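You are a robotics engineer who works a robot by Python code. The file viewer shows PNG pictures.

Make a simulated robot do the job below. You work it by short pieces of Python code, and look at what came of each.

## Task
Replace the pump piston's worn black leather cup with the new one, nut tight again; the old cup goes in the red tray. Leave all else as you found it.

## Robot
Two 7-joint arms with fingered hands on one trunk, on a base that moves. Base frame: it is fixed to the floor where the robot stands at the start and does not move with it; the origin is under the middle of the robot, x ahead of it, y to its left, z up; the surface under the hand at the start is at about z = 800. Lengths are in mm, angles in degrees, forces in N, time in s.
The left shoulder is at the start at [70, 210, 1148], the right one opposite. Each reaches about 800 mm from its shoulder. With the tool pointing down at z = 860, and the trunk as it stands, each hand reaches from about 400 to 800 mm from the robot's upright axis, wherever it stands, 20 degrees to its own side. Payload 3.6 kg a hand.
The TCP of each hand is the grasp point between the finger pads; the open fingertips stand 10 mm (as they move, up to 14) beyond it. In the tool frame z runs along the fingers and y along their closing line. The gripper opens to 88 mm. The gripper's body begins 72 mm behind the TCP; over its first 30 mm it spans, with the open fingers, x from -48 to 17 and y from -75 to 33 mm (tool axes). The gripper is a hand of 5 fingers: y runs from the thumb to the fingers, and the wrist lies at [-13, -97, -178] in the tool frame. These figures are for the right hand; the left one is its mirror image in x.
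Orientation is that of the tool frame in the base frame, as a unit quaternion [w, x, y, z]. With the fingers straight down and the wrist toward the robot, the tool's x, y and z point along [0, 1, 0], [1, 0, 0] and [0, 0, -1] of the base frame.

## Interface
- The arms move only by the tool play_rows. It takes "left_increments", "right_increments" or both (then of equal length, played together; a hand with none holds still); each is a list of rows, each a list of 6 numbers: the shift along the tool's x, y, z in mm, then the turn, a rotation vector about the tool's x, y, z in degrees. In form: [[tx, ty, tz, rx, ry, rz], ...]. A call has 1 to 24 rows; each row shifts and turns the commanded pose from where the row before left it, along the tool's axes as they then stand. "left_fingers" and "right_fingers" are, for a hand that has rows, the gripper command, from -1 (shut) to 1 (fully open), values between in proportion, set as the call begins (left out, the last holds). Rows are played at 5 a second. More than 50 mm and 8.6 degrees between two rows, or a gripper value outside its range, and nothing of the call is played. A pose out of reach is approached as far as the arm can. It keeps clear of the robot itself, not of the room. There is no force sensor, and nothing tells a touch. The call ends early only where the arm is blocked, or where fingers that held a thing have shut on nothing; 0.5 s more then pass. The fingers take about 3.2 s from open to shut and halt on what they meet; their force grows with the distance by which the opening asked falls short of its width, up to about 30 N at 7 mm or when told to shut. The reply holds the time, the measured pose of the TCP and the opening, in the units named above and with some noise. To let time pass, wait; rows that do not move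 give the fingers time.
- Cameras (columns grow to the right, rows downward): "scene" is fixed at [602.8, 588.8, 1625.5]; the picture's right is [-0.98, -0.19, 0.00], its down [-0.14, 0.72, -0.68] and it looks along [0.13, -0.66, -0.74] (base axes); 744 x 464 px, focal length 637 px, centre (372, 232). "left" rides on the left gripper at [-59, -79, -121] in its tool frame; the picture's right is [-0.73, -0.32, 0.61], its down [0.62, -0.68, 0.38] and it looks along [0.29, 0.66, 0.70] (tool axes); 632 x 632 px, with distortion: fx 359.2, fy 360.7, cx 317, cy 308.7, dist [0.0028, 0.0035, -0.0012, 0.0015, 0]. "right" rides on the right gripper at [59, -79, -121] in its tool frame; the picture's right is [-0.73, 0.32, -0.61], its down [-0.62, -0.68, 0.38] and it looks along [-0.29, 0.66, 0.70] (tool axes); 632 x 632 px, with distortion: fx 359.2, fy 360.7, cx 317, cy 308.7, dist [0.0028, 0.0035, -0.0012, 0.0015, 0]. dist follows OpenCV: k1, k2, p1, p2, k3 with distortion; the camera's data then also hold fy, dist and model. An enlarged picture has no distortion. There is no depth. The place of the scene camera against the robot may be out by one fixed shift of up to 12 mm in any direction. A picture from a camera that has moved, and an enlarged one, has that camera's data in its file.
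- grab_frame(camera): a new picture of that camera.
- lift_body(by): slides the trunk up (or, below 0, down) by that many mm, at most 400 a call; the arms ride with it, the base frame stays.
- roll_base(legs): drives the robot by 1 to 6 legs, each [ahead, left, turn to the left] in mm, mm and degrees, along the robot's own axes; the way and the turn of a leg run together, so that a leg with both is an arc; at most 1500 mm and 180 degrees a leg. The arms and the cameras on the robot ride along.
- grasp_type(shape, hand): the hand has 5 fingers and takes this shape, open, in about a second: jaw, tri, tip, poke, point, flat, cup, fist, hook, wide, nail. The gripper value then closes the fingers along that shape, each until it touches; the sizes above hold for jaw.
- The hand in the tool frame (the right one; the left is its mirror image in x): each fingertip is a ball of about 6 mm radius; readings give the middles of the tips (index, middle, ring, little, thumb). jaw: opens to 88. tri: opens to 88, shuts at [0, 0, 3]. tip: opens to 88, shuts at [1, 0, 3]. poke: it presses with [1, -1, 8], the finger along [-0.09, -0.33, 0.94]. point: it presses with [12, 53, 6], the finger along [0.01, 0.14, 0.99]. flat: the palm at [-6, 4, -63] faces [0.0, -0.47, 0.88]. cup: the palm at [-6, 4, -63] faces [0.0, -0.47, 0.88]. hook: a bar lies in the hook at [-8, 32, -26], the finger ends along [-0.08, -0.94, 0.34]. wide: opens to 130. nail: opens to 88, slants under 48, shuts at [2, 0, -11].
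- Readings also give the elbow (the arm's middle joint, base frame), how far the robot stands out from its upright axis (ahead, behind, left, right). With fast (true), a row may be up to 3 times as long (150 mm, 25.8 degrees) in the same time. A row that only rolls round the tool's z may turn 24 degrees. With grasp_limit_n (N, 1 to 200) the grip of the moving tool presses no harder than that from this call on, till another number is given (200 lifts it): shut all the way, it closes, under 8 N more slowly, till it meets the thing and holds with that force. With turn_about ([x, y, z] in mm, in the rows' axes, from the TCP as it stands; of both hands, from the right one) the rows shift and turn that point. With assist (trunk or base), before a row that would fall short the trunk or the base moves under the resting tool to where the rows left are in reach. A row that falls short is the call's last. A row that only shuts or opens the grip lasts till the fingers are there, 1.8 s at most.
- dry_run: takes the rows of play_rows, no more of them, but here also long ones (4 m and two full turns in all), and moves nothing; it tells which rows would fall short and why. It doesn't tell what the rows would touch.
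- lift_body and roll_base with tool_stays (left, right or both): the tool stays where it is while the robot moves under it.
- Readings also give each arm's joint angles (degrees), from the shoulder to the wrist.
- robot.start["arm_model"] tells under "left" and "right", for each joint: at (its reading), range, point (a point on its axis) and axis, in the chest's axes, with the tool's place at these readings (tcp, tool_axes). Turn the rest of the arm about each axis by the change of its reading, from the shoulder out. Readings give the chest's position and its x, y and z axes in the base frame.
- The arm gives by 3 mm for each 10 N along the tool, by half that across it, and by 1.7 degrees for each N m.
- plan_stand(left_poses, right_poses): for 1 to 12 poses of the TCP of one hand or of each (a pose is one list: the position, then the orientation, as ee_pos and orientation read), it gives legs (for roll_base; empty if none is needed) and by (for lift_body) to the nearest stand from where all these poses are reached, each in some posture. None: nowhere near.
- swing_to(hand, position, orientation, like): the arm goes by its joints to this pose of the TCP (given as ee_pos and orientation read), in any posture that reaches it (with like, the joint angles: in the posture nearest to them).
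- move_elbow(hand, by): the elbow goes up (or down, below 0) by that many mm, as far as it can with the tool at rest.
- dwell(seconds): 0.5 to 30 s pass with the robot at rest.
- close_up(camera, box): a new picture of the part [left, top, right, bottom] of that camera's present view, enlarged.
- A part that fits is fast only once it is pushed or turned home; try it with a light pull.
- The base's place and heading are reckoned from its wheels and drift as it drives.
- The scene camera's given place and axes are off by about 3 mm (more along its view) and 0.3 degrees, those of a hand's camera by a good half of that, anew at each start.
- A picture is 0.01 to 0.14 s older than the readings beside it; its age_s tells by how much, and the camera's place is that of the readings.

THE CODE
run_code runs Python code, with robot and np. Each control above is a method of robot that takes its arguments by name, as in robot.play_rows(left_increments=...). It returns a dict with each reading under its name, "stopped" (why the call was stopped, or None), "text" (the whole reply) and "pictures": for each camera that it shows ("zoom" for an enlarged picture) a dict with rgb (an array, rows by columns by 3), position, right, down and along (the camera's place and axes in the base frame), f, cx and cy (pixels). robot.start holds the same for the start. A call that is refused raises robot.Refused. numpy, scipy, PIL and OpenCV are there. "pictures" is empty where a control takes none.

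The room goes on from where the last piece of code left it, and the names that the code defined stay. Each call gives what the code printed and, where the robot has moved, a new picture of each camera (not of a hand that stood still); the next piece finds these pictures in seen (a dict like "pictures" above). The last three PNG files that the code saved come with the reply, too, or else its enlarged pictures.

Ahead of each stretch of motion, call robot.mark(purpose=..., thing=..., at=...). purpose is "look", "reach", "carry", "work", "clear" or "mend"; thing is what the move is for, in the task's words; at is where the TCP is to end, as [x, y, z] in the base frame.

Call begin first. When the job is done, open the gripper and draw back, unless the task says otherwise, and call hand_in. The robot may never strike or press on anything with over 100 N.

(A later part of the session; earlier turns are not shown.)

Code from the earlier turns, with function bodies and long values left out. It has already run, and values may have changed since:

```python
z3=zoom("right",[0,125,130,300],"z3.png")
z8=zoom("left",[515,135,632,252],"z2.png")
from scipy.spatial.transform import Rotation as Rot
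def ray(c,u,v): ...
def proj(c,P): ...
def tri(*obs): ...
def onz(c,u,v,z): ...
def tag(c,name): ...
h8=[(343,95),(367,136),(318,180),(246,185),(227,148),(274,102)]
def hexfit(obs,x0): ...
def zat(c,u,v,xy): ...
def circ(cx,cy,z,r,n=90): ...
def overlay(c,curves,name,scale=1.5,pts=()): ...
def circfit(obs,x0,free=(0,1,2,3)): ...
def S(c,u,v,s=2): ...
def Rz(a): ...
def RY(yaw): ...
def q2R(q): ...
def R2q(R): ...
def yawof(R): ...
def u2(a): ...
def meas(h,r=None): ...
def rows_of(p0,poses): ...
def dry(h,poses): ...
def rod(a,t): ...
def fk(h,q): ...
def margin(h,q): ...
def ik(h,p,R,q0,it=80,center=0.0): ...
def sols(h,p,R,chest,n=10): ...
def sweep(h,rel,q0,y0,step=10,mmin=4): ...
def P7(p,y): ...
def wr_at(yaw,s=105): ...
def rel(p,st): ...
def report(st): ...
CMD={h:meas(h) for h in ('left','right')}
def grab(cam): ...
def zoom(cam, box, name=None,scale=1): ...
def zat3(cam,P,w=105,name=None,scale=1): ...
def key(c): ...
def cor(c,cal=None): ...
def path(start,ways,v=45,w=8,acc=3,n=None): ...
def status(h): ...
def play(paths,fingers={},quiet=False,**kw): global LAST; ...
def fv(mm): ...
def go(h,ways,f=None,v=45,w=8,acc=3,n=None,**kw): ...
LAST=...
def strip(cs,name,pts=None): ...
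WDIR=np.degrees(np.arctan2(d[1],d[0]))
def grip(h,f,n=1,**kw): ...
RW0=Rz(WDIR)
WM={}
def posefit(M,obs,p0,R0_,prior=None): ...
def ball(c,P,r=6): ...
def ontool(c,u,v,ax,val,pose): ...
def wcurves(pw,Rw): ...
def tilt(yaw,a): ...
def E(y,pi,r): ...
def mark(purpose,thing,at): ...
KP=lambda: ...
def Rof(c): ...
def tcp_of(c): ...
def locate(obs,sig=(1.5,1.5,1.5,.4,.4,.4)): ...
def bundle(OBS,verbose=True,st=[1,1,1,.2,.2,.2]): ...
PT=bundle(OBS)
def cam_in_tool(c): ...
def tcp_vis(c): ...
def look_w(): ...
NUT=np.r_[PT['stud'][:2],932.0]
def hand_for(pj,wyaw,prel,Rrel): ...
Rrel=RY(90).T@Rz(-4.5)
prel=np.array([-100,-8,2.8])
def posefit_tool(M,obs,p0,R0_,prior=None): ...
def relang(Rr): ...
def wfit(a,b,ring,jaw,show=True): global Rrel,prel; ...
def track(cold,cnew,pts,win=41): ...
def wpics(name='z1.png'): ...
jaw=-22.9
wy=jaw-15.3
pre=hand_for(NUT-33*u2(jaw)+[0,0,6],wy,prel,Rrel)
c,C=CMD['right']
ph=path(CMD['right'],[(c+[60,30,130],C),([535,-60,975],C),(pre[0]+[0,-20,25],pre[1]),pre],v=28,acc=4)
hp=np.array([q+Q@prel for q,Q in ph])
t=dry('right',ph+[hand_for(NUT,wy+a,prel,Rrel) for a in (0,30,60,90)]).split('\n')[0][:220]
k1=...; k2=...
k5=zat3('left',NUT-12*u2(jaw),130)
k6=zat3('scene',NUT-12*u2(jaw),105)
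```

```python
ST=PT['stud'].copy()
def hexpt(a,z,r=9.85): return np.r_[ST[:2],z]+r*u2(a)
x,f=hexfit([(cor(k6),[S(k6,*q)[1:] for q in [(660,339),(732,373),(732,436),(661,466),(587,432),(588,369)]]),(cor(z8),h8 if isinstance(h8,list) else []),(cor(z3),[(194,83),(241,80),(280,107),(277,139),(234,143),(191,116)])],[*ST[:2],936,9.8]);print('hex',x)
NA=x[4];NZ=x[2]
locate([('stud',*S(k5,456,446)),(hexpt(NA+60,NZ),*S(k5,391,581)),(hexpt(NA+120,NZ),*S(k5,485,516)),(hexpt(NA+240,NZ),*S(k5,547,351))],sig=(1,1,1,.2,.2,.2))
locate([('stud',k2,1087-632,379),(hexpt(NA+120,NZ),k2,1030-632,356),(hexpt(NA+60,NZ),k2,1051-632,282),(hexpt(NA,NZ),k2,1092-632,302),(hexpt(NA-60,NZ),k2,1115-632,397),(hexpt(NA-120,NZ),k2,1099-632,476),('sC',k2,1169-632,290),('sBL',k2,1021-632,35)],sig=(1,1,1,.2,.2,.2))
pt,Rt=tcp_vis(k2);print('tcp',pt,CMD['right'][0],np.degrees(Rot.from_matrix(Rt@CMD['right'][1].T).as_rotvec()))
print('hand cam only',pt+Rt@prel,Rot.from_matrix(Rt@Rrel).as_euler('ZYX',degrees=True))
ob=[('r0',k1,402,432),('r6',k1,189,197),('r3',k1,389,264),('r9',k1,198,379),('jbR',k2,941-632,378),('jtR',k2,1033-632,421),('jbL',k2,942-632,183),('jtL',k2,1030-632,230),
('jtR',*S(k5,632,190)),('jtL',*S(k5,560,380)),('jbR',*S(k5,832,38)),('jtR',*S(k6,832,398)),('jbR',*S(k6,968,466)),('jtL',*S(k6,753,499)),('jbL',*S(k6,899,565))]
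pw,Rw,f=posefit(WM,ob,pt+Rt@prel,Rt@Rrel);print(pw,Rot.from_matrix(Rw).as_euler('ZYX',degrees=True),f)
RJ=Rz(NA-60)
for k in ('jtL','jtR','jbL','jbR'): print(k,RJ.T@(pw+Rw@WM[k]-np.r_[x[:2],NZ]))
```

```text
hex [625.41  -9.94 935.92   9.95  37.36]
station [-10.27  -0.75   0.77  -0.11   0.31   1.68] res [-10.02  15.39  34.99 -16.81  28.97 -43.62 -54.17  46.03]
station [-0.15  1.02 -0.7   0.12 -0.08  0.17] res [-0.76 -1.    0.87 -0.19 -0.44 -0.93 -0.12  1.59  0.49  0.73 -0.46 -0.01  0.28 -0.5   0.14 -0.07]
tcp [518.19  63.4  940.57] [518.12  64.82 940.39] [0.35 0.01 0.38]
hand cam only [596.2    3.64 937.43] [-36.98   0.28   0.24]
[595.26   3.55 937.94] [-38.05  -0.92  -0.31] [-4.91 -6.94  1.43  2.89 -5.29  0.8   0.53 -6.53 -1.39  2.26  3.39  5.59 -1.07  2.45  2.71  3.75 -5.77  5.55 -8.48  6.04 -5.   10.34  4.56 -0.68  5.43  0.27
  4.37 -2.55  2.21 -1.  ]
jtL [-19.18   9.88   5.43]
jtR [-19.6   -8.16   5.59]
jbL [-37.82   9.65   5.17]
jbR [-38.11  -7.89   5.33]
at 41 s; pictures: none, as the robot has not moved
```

```python
locate([('stud',*S(k5,456,446)),(hexpt(NA,NZ),*S(k5,391,581)),(hexpt(NA+60,NZ),*S(k5,485,516)),(hexpt(NA+180,NZ),*S(k5,547,351))],sig=(1,1,1,.2,.2,.2))
pw,Rw,f=posefit(WM,ob,pt+Rt@prel,Rt@Rrel);print(pw,Rot.from_matrix(Rw).as_euler('ZYX',degrees=True),f)
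for k in ('jtL','jtR','jbL','jbR'):
    P,e=tri(*[(cor(c),u,v) for kk,c,u,v in ob if kk==k])
    print(k,RJ.T@(pw+Rw@WM[k]-np.r_[x[:2],NZ]),RJ.T@(P-np.r_[x[:2],NZ]),e)
print('nut bottom',zat(*S(cor(k5),563,610),hexpt(NA+60,0)[:2]))
```

```text
station [-1.06 -0.3   0.45 -0.07  0.02 -0.16] res [-0.15  1.03  0.29  0.45 -0.22 -0.51  0.25 -1.23]
[596.3    3.68 937.43] [-36.89   0.36  -0.01] [ 1.5  -0.31 -0.42  0.93 -1.49 -0.85  1.85  1.49  0.12  0.32  0.75 -1.04  0.16  0.73  0.17 -1.95  1.23  1.39  2.84 -2.69  2.02 -2.46 -1.67  1.72  0.06  0.6
 -0.46  0.01 -1.77 -0.53]
jtL [-18.39  10.64   4.74] [-18.16  10.59   4.65] [0.1, 0.34, 0.29]
jtR [-18.44  -7.4    4.71] [-18.52  -7.62   4.88] [0.21, 0.22, 0.27]
jbL [-37.02  10.04   4.85] [-37.45  10.03   5.03] [0.06, 0.06]
jbR [-36.95  -7.51   4.83] [-36.75  -7.5    4.79] [0.09, 0.18, 0.19]
nut bottom [624.1   -0.19 927.96]
at 41 s; pictures: none, as the robot has not moved
```

```python
NUT=np.r_[x[:2],932.2]
CMD['right']=(pt.copy(),Rt.copy())
jaw=NA-60;wy=jaw-15.3
w1=hand_for(NUT-26*u2(jaw),wy,prel,Rrel);w2=hand_for(NUT-18*u2(jaw),wy,prel,Rrel);w3=hand_for(NUT-0.5*u2(jaw),wy,prel,Rrel)
mark('work','nut',w3[0])
go('right',[w1,w2,w3],v=4.5,w=3,acc=2);print(LAST['right_fingertips'])
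cnt=[0]
def nm():
    cnt[0]+=1;return 'p%d.png'%cnt[0]
def nutpics():
    a=wpics(nm());l=zat3('left',NUT,120);s=zat3('scene',NUT,105);strip([l,s],nm(),[ST]);return a+[l,s]
k1,k2,k3,k5,k6=nutpics()
```

```text
right t 43.4 pos [546.9  51.5 935.2] yaw 55.84 err [-1.05  0.17  0.35] [-0.26  0.34 -0.05] w 11.3 q [ 84.  37. -92. 136.  47. -68.  47.] stop None
[[6.2, 12.3, 2.6], [-8.9, 11.6, 3.1], [-22.8, 8.3, 0.9], [-35.1, 8.1, -9.5], [0.5, -14.0, 2.9]]
at 43 s; pictures: scene, right, p1.png, p2.png
```

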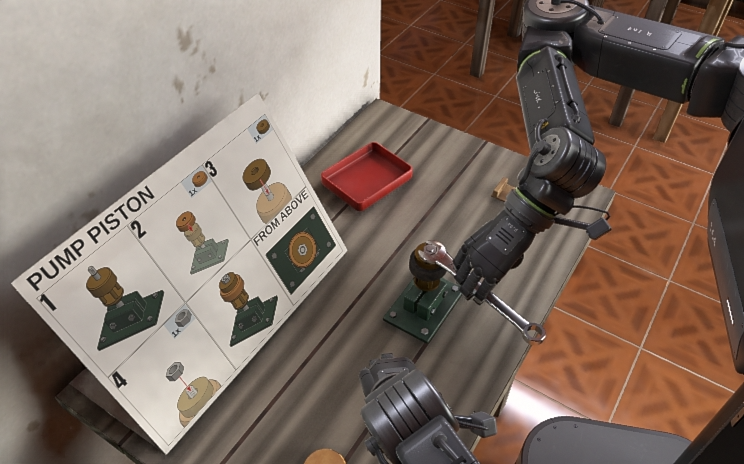

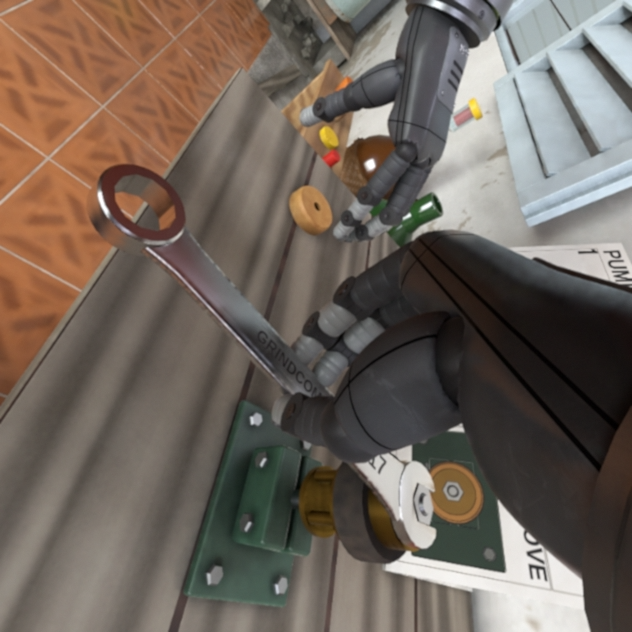

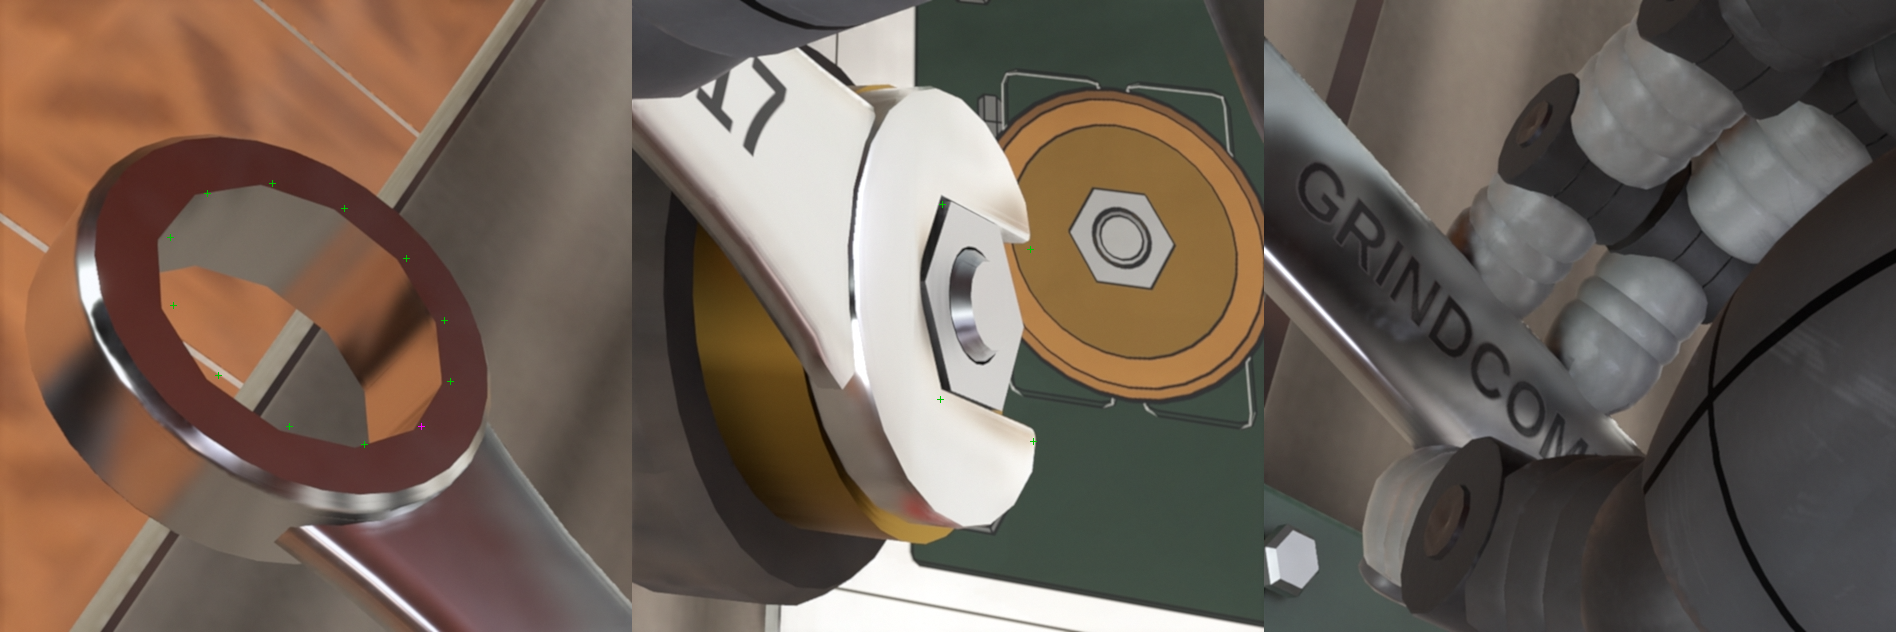

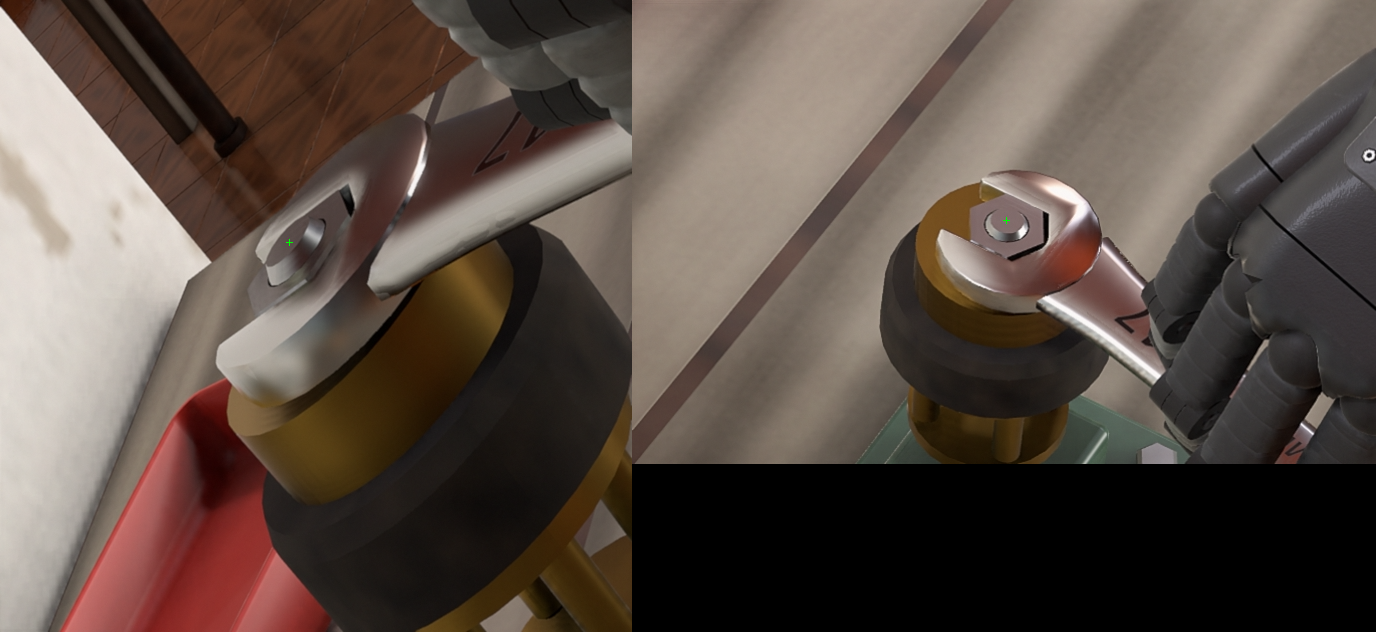

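```python
def arc(h,ang,w=3,acc=2,dz=0,centre=None):
    c,C=CMD[h];o=np.r_[(NUT if centre is None else centre)[:2],0]
    for nn in range(1,200):
        i=np.arange(nn);sp=np.minimum(1,np.minimum(i+1,nn-i)/(acc+.0))
        if sp.sum()*w>=abs(ang):break
    s=np.cumsum(sp)/sp.sum()
    return [(o+Rz(ang*t)@(c-o)+[0,0,dz*t],Rz(ang*t)@C) for t in s]
c,C=CMD['right'];seat=(c+0.6*u2(jaw)-[0,0,0.7],C)
old=CMD['right'];CMD['right']=seat;ph=[seat]+arc('right',12,2);CMD['right']=old
mark('work','nut',ph[-1][0])
play({'right':ph});print(LAST['right_fingertips'])
k1,k2,k3,k5,k6=nutpics()
```

```text
right t 45.4 pos [537.1  33.3 935. ] yaw 67.71 err [-0.39 -0.47  0.85] [-0.3   0.2  -0.19] w 11.3 q [ 85.  44. -93. 137.  55. -58.  31.] stop None
[[6.2, 12.3, 2.6], [-8.9, 11.6, 3.1], [-22.8, 8.3, 0.9], [-35.1, 8.1, -9.5], [0.5, -14.0, 2.9]]
at 45 s; pictures: scene, right, p3.png, p4.png
```

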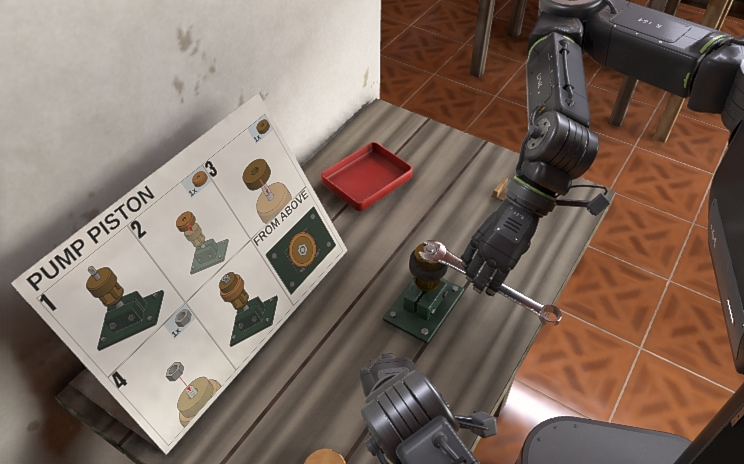

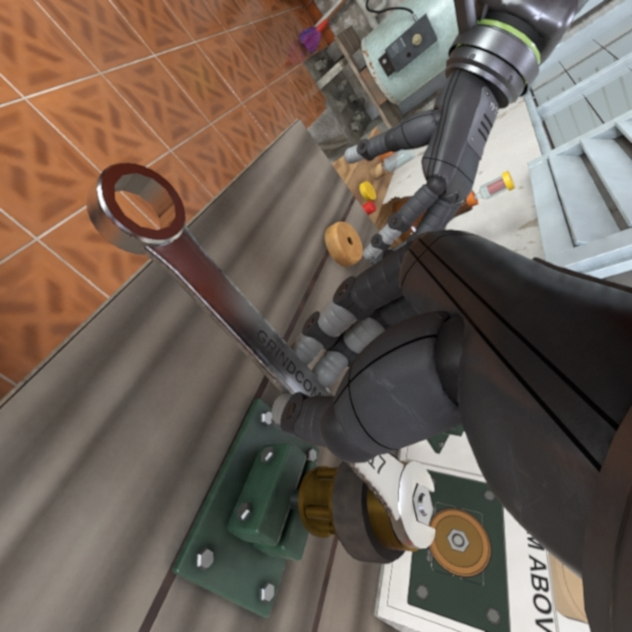

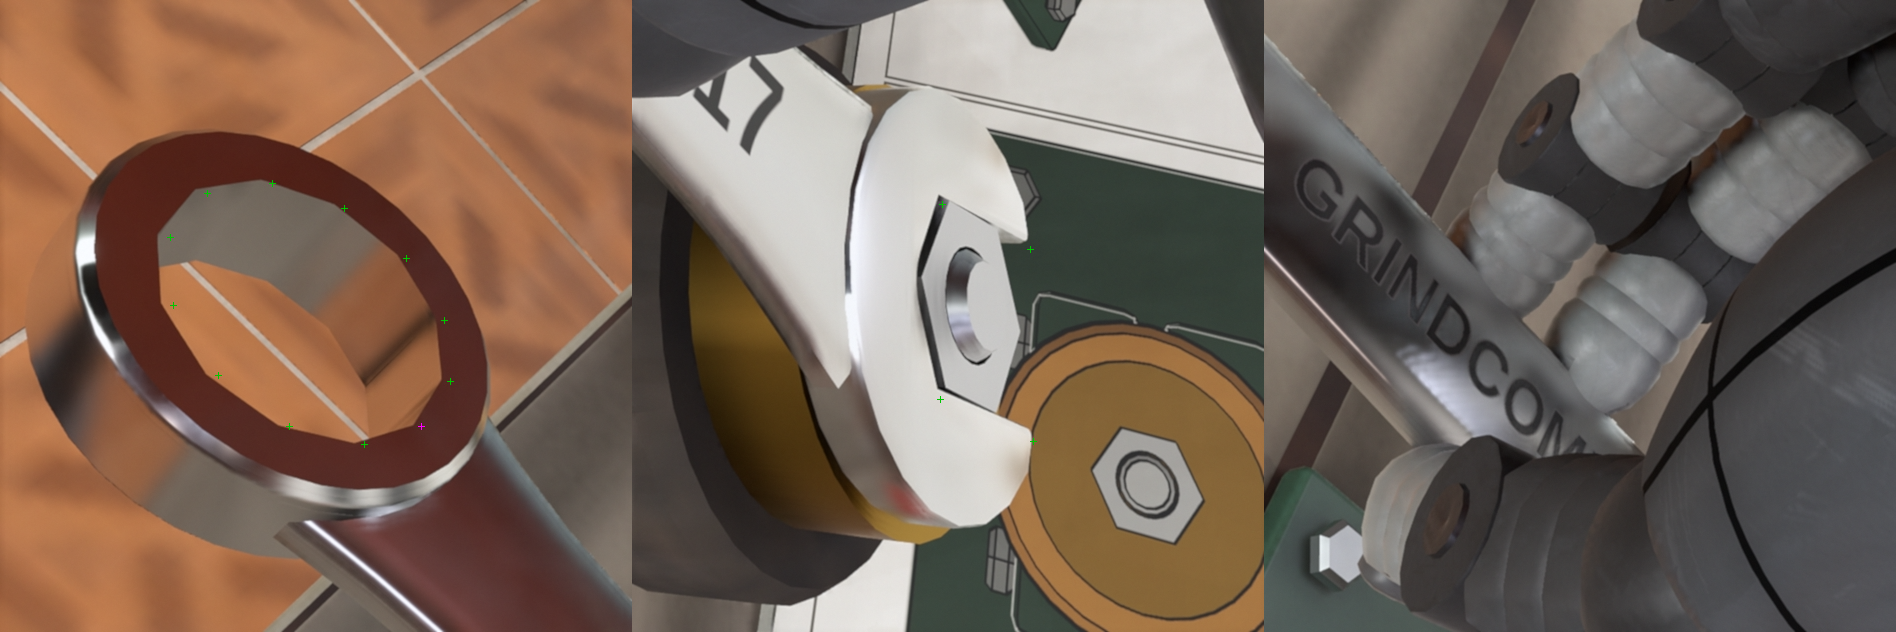

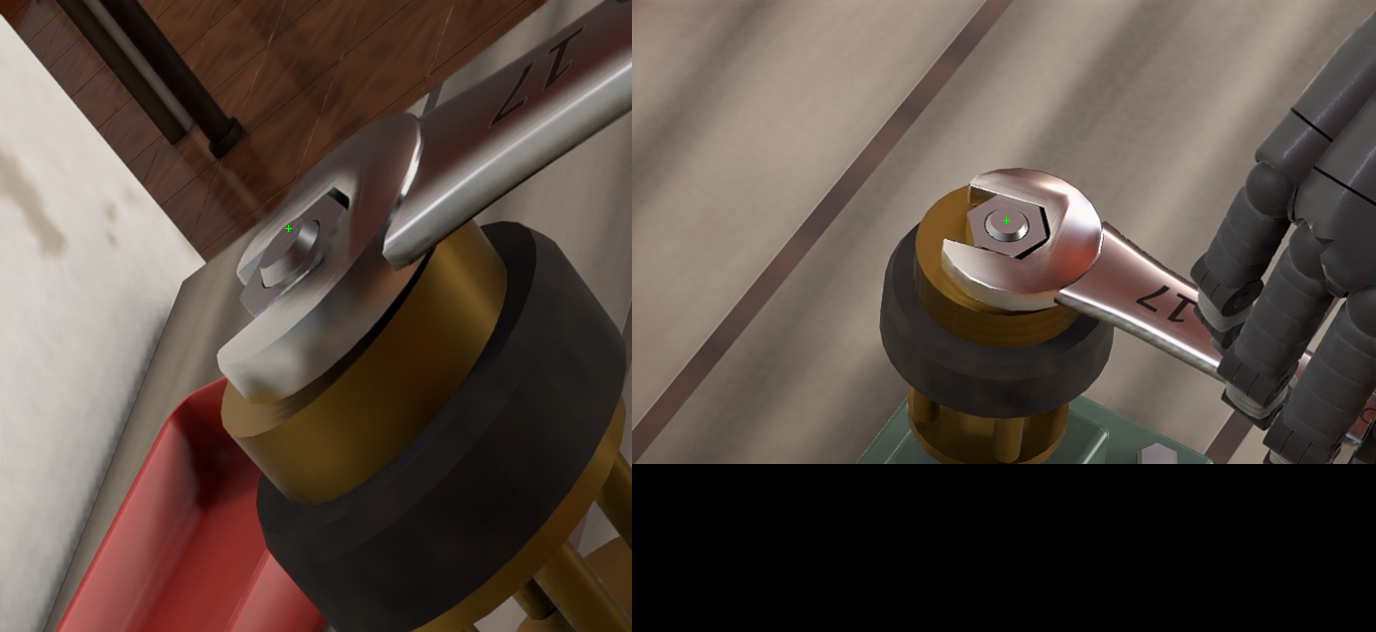

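```python
ph=arc('right',63,5,3)
q,Q=ph[-1]
t=dry('right',ph+[(q-28*u2(jaw+75)+[0,0,2],Q)]).split('\n')[0][:200];print(t)
if t.startswith('every'):
    mark('work','nut',ph[-1][0])
    play({'right':ph});print(LAST['right_fingertips'])
    k1,k2,k3,k5,k6=nutpics()
```

```text
every row is in reach
right t 49.8 pos [546.7 -66.6 935.8] yaw 130.59 err [0.16 1.83 1.65] [-0.24  0.22 -0.3 ] w 11.2 q [ 85.  56. -91. 115. 122. -68. -83.] stop None
[[4.8, 11.6, 3.0], [-8.9, 11.6, 3.1], [-23.3, 7.6, 0.4], [-35.1, 8.1, -9.5], [0.5, -14.0, 2.9]]
at 50 s; pictures: scene, right, p5.png, p6.png
```

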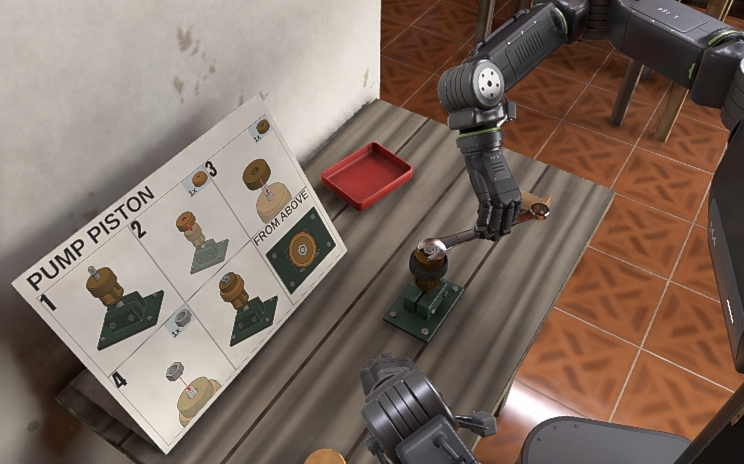

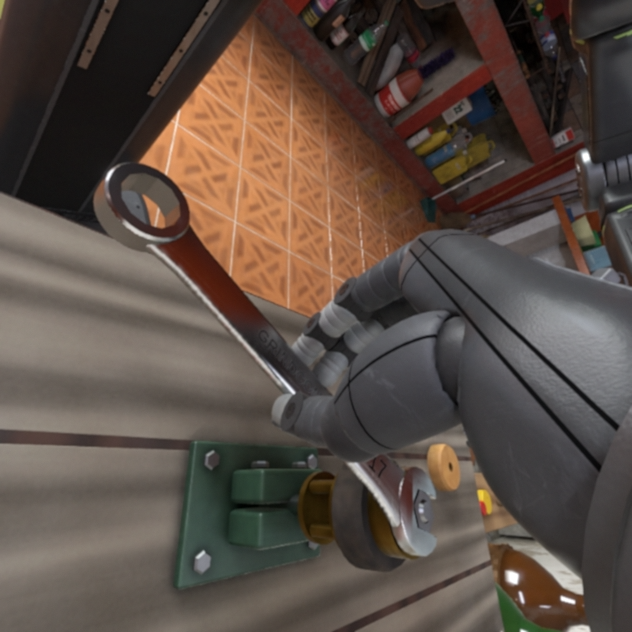

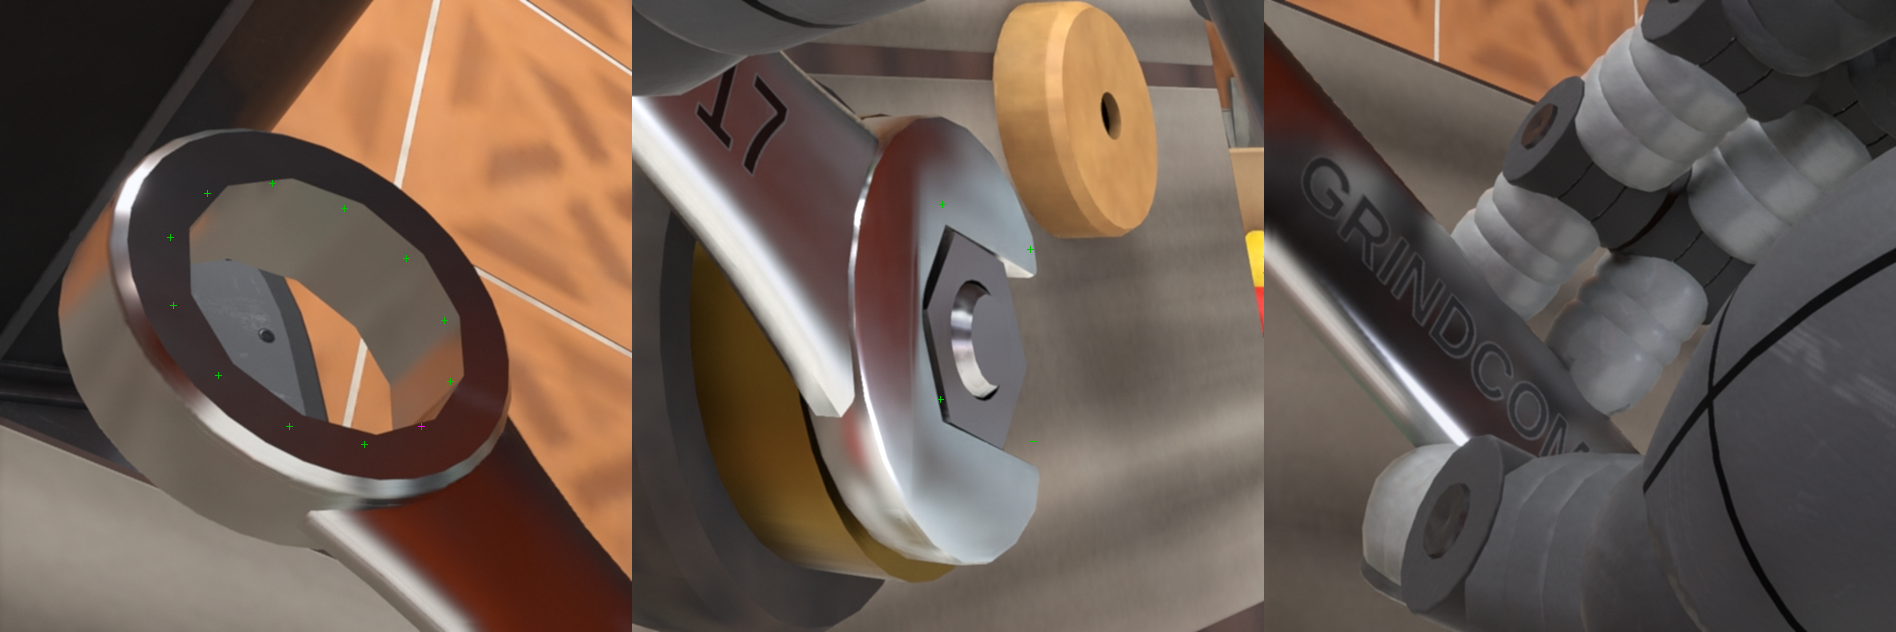

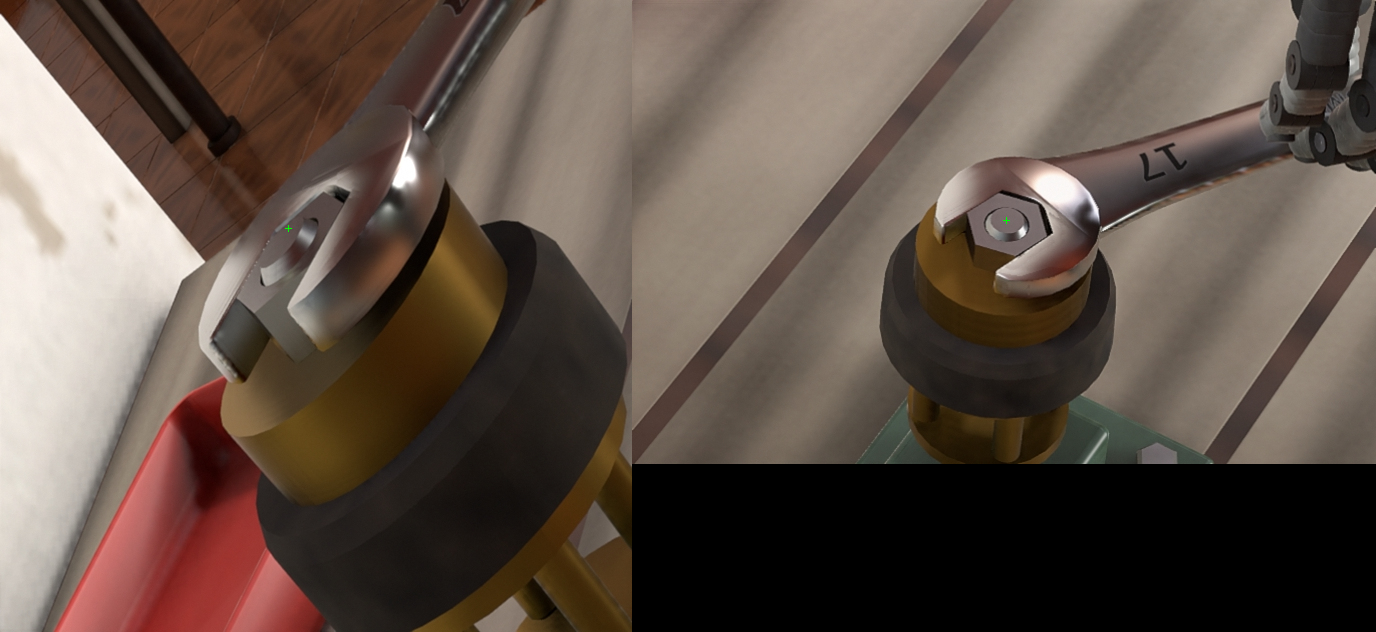

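```python
wfit(k1,k2,{0:(434,419),1:(463,377),2:(459,317),3:(423,254),4:(363,205),5:(292,178),6:(228,185),7:(190,227),8:(193,294),9:(234,362),10:(303,414),11:(377,435)},dict(jbR=(944,420),jtR=(1037,467),jbL=(946,226),jtL=(1036,274)))
jd=PT['jtL']+PT['jtR']-PT['jbL']-PT['jbR'];JD=np.degrees(np.arctan2(jd[1],jd[0]))
WHOME=(PT['jbL']+PT['jbR'])/2+4.9*u2(JD);WHOME[2]=821.5;print(WHOME)
c,C=CMD['right'];e=Rot.from_matrix(C@Rrel).as_euler('ZYX',degrees=True);print(c+C@prel,e)
jd=e[0]+15.3
home=hand_for(WHOME+[0,0,10],WDIR,prel,Rrel)
ph1=path(CMD['right'],[(c-24*u2(jd)+[0,0,1],C)],v=6,acc=2)
ph2=path(ph1[-1],[(c-34*u2(jd)+[0,0,6],C),([540,-220,940],Rz(15)@home[1]),(home[0]+[0,0,60],home[1]),home],v=26,w=7,acc=3)
t=dry('right',ph1+ph2).split('\n')[0][:200];print(len(ph1+ph2),t)
hp=np.array([q+Q@prel for q,Q in ph1+ph2]);print(np.c_[np.linalg.norm(hp[:,:2]-NUT[:2],axis=1),hp[:,2]].T)
if t.startswith('every'):
    mark('carry','wrench',home[0]-[0,0,10])
    play({'right':ph1+ph2});print(LAST['right_fingertips'])
    k1,k2,k3=wpics(nm());k4=zat3('scene',WHOME+RW0@[-92,0,10],110);overlay(cor(k4),wcurves(WHOME+[0,0,10],RW0),nm(),2)
```

```text
in hand [-96.31  -9.66  17.91] [-5.13  9.06 -3.54] s98 [ 0.08 -1.01  2.48] res 1.8542173488804679
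[ 570.02 -310.5   821.5 ]
[626.86 -11.55 932.19] [35.81 -0.32 -0.34]
20 every row is in reach
[[  3.48   7.84  12.53  17.28  22.05  24.44  32.98  52.35  81.99 112.11 142.49 173.25 204.36 235.96 262.28 282.16 296.18 303.54 305.41 305.62]
 [932.29 932.49 932.69 932.89 933.09 933.19 935.37 936.93 937.7  937.87 937.56 935.97 932.39 925.41 914.71 899.62 879.16 855.79 839.63 831.5 ]]
right t 54.2 pos [ 475.1 -274.7  837.1] yaw 73.0 err [-3.92 -1.64  3.1 ] [-0.13  0.24 -0.2 ] w 11.2 q [  76.  103. -107.  126.  113.  -35.  -77.] stop None
[[4.8, 11.6, 3.0], [-8.9, 11.6, 3.1], [-23.3, 7.6, 0.4], [-35.1, 8.1, -9.5], [0.5, -14.0, 2.9]]
at 54 s; pictures: scene, right, p7.png, p8.png
```

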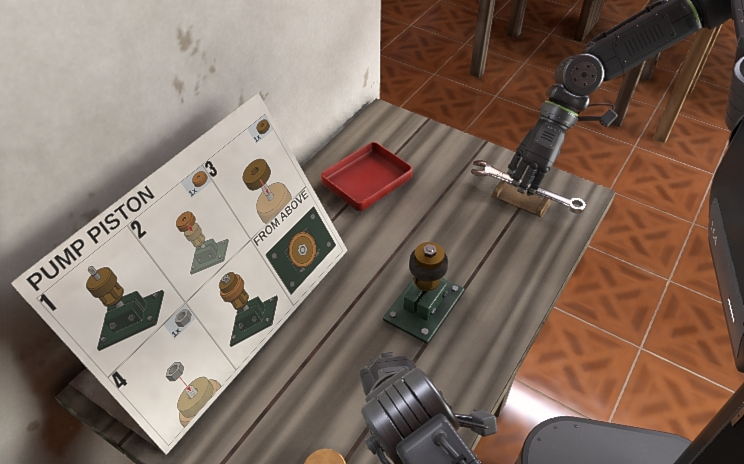

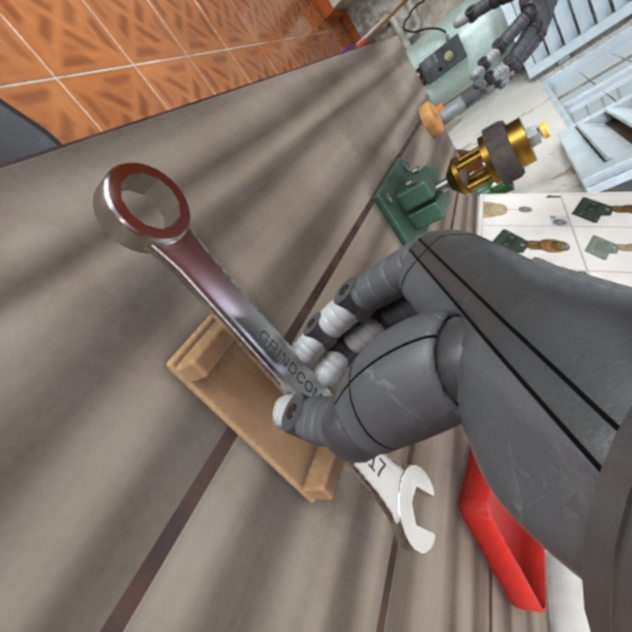

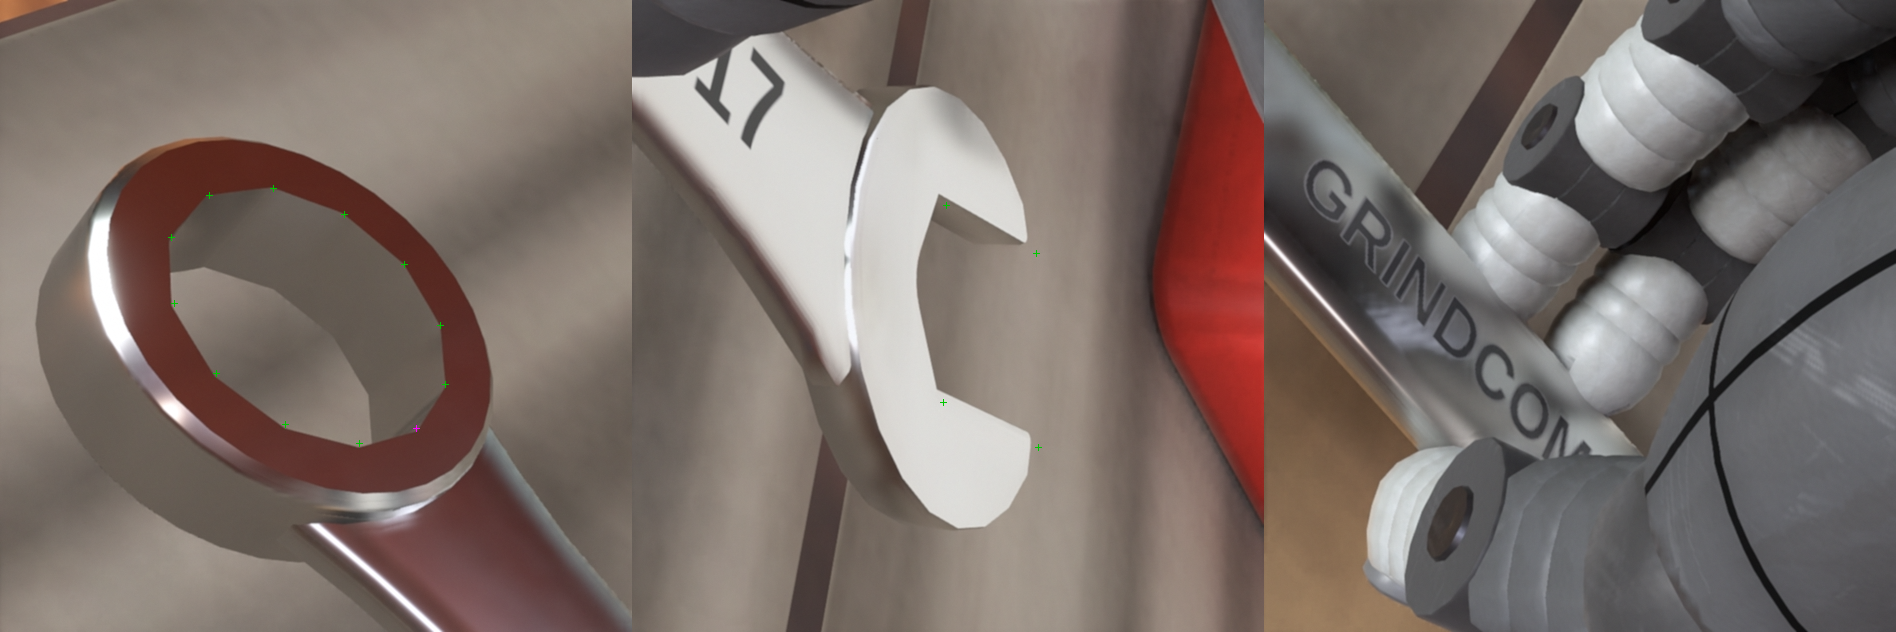

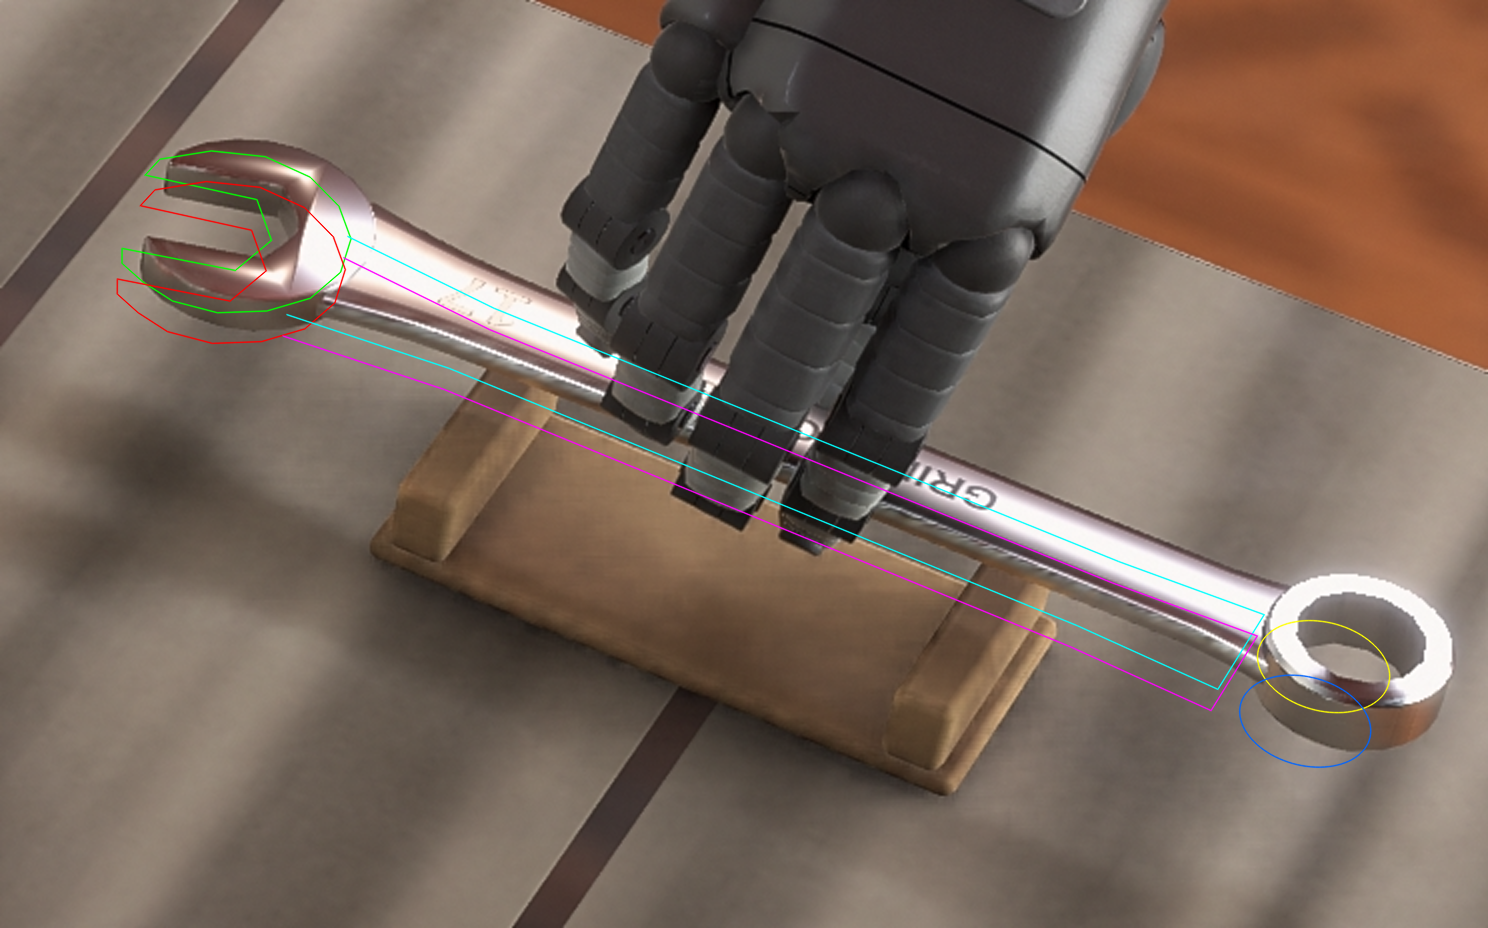

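```python
def anchor(h,k=1.0):
    CMD[h]=(CMD[h][0]+k*(meas(h)[0]-CMD[h][0]),CMD[h][1])
anchor('right')
go('right',[(home[0]-[0,0,3],home[1]),(home[0]-[0,0,10.3],home[1])],v=5,acc=2)
c,C=CMD['right']
mark('clear','wrench',c+[0,0,45])
grip('right',fv(40))
k4=zat3('scene',WHOME+RW0@[-92,0,10],110);overlay(cor(k4),wcurves(WHOME,RW0),nm(),2)
s1=zat3('scene',NUT,105);overlay(cor(s1),[],nm(),2);l1=zat3('left',NUT,105);overlay(cor(l1),[],nm(),2)
Nh=np.r_[NUT[:2],937.3]
for y0 in (-70,-60,-45):
    print(y0,dry('right',[(c+[0,0,60],C),([570,-150,985],RY(30)),(Nh+[0,0,30],RY(y0)),(Nh,RY(y0))]+[(Nh,RY(y0+a)) for a in (30,60,90,120,150,170,180,190,150,120,90,60,30,0,60,120,180)]).split('\n')[0][:200])
```

```text
right t 55.3 pos [ 481.4 -270.4  823.1] yaw 73.0 err [ 2.38  2.66 -0.6 ] [-0.13  0.24 -0.2 ] w 11.2 q [  75.  100. -109.  125.  113.  -32.  -77.] stop None
right t 56.9 pos [ 480.1 -271.9  823.9] yaw 73.0 err [1.08 1.16 0.2 ] [-0.13  0.24 -0.2 ] w 38.6 q [  75.  100. -109.  124.  113.  -32.  -77.] stop None
[[5.0, 26.5, 3.9], [-8.8, 26.2, 3.9], [-23.4, 26.1, 0.9], [-35.1, 28.1, -9.1], [-0.6, -26.9, 2.5]]
-70 every row is in reach
-60 every row is in reach
-45 every row is in reach
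at 57 s; pictures: scene, right, p9.png, p10.png, p11.png
```

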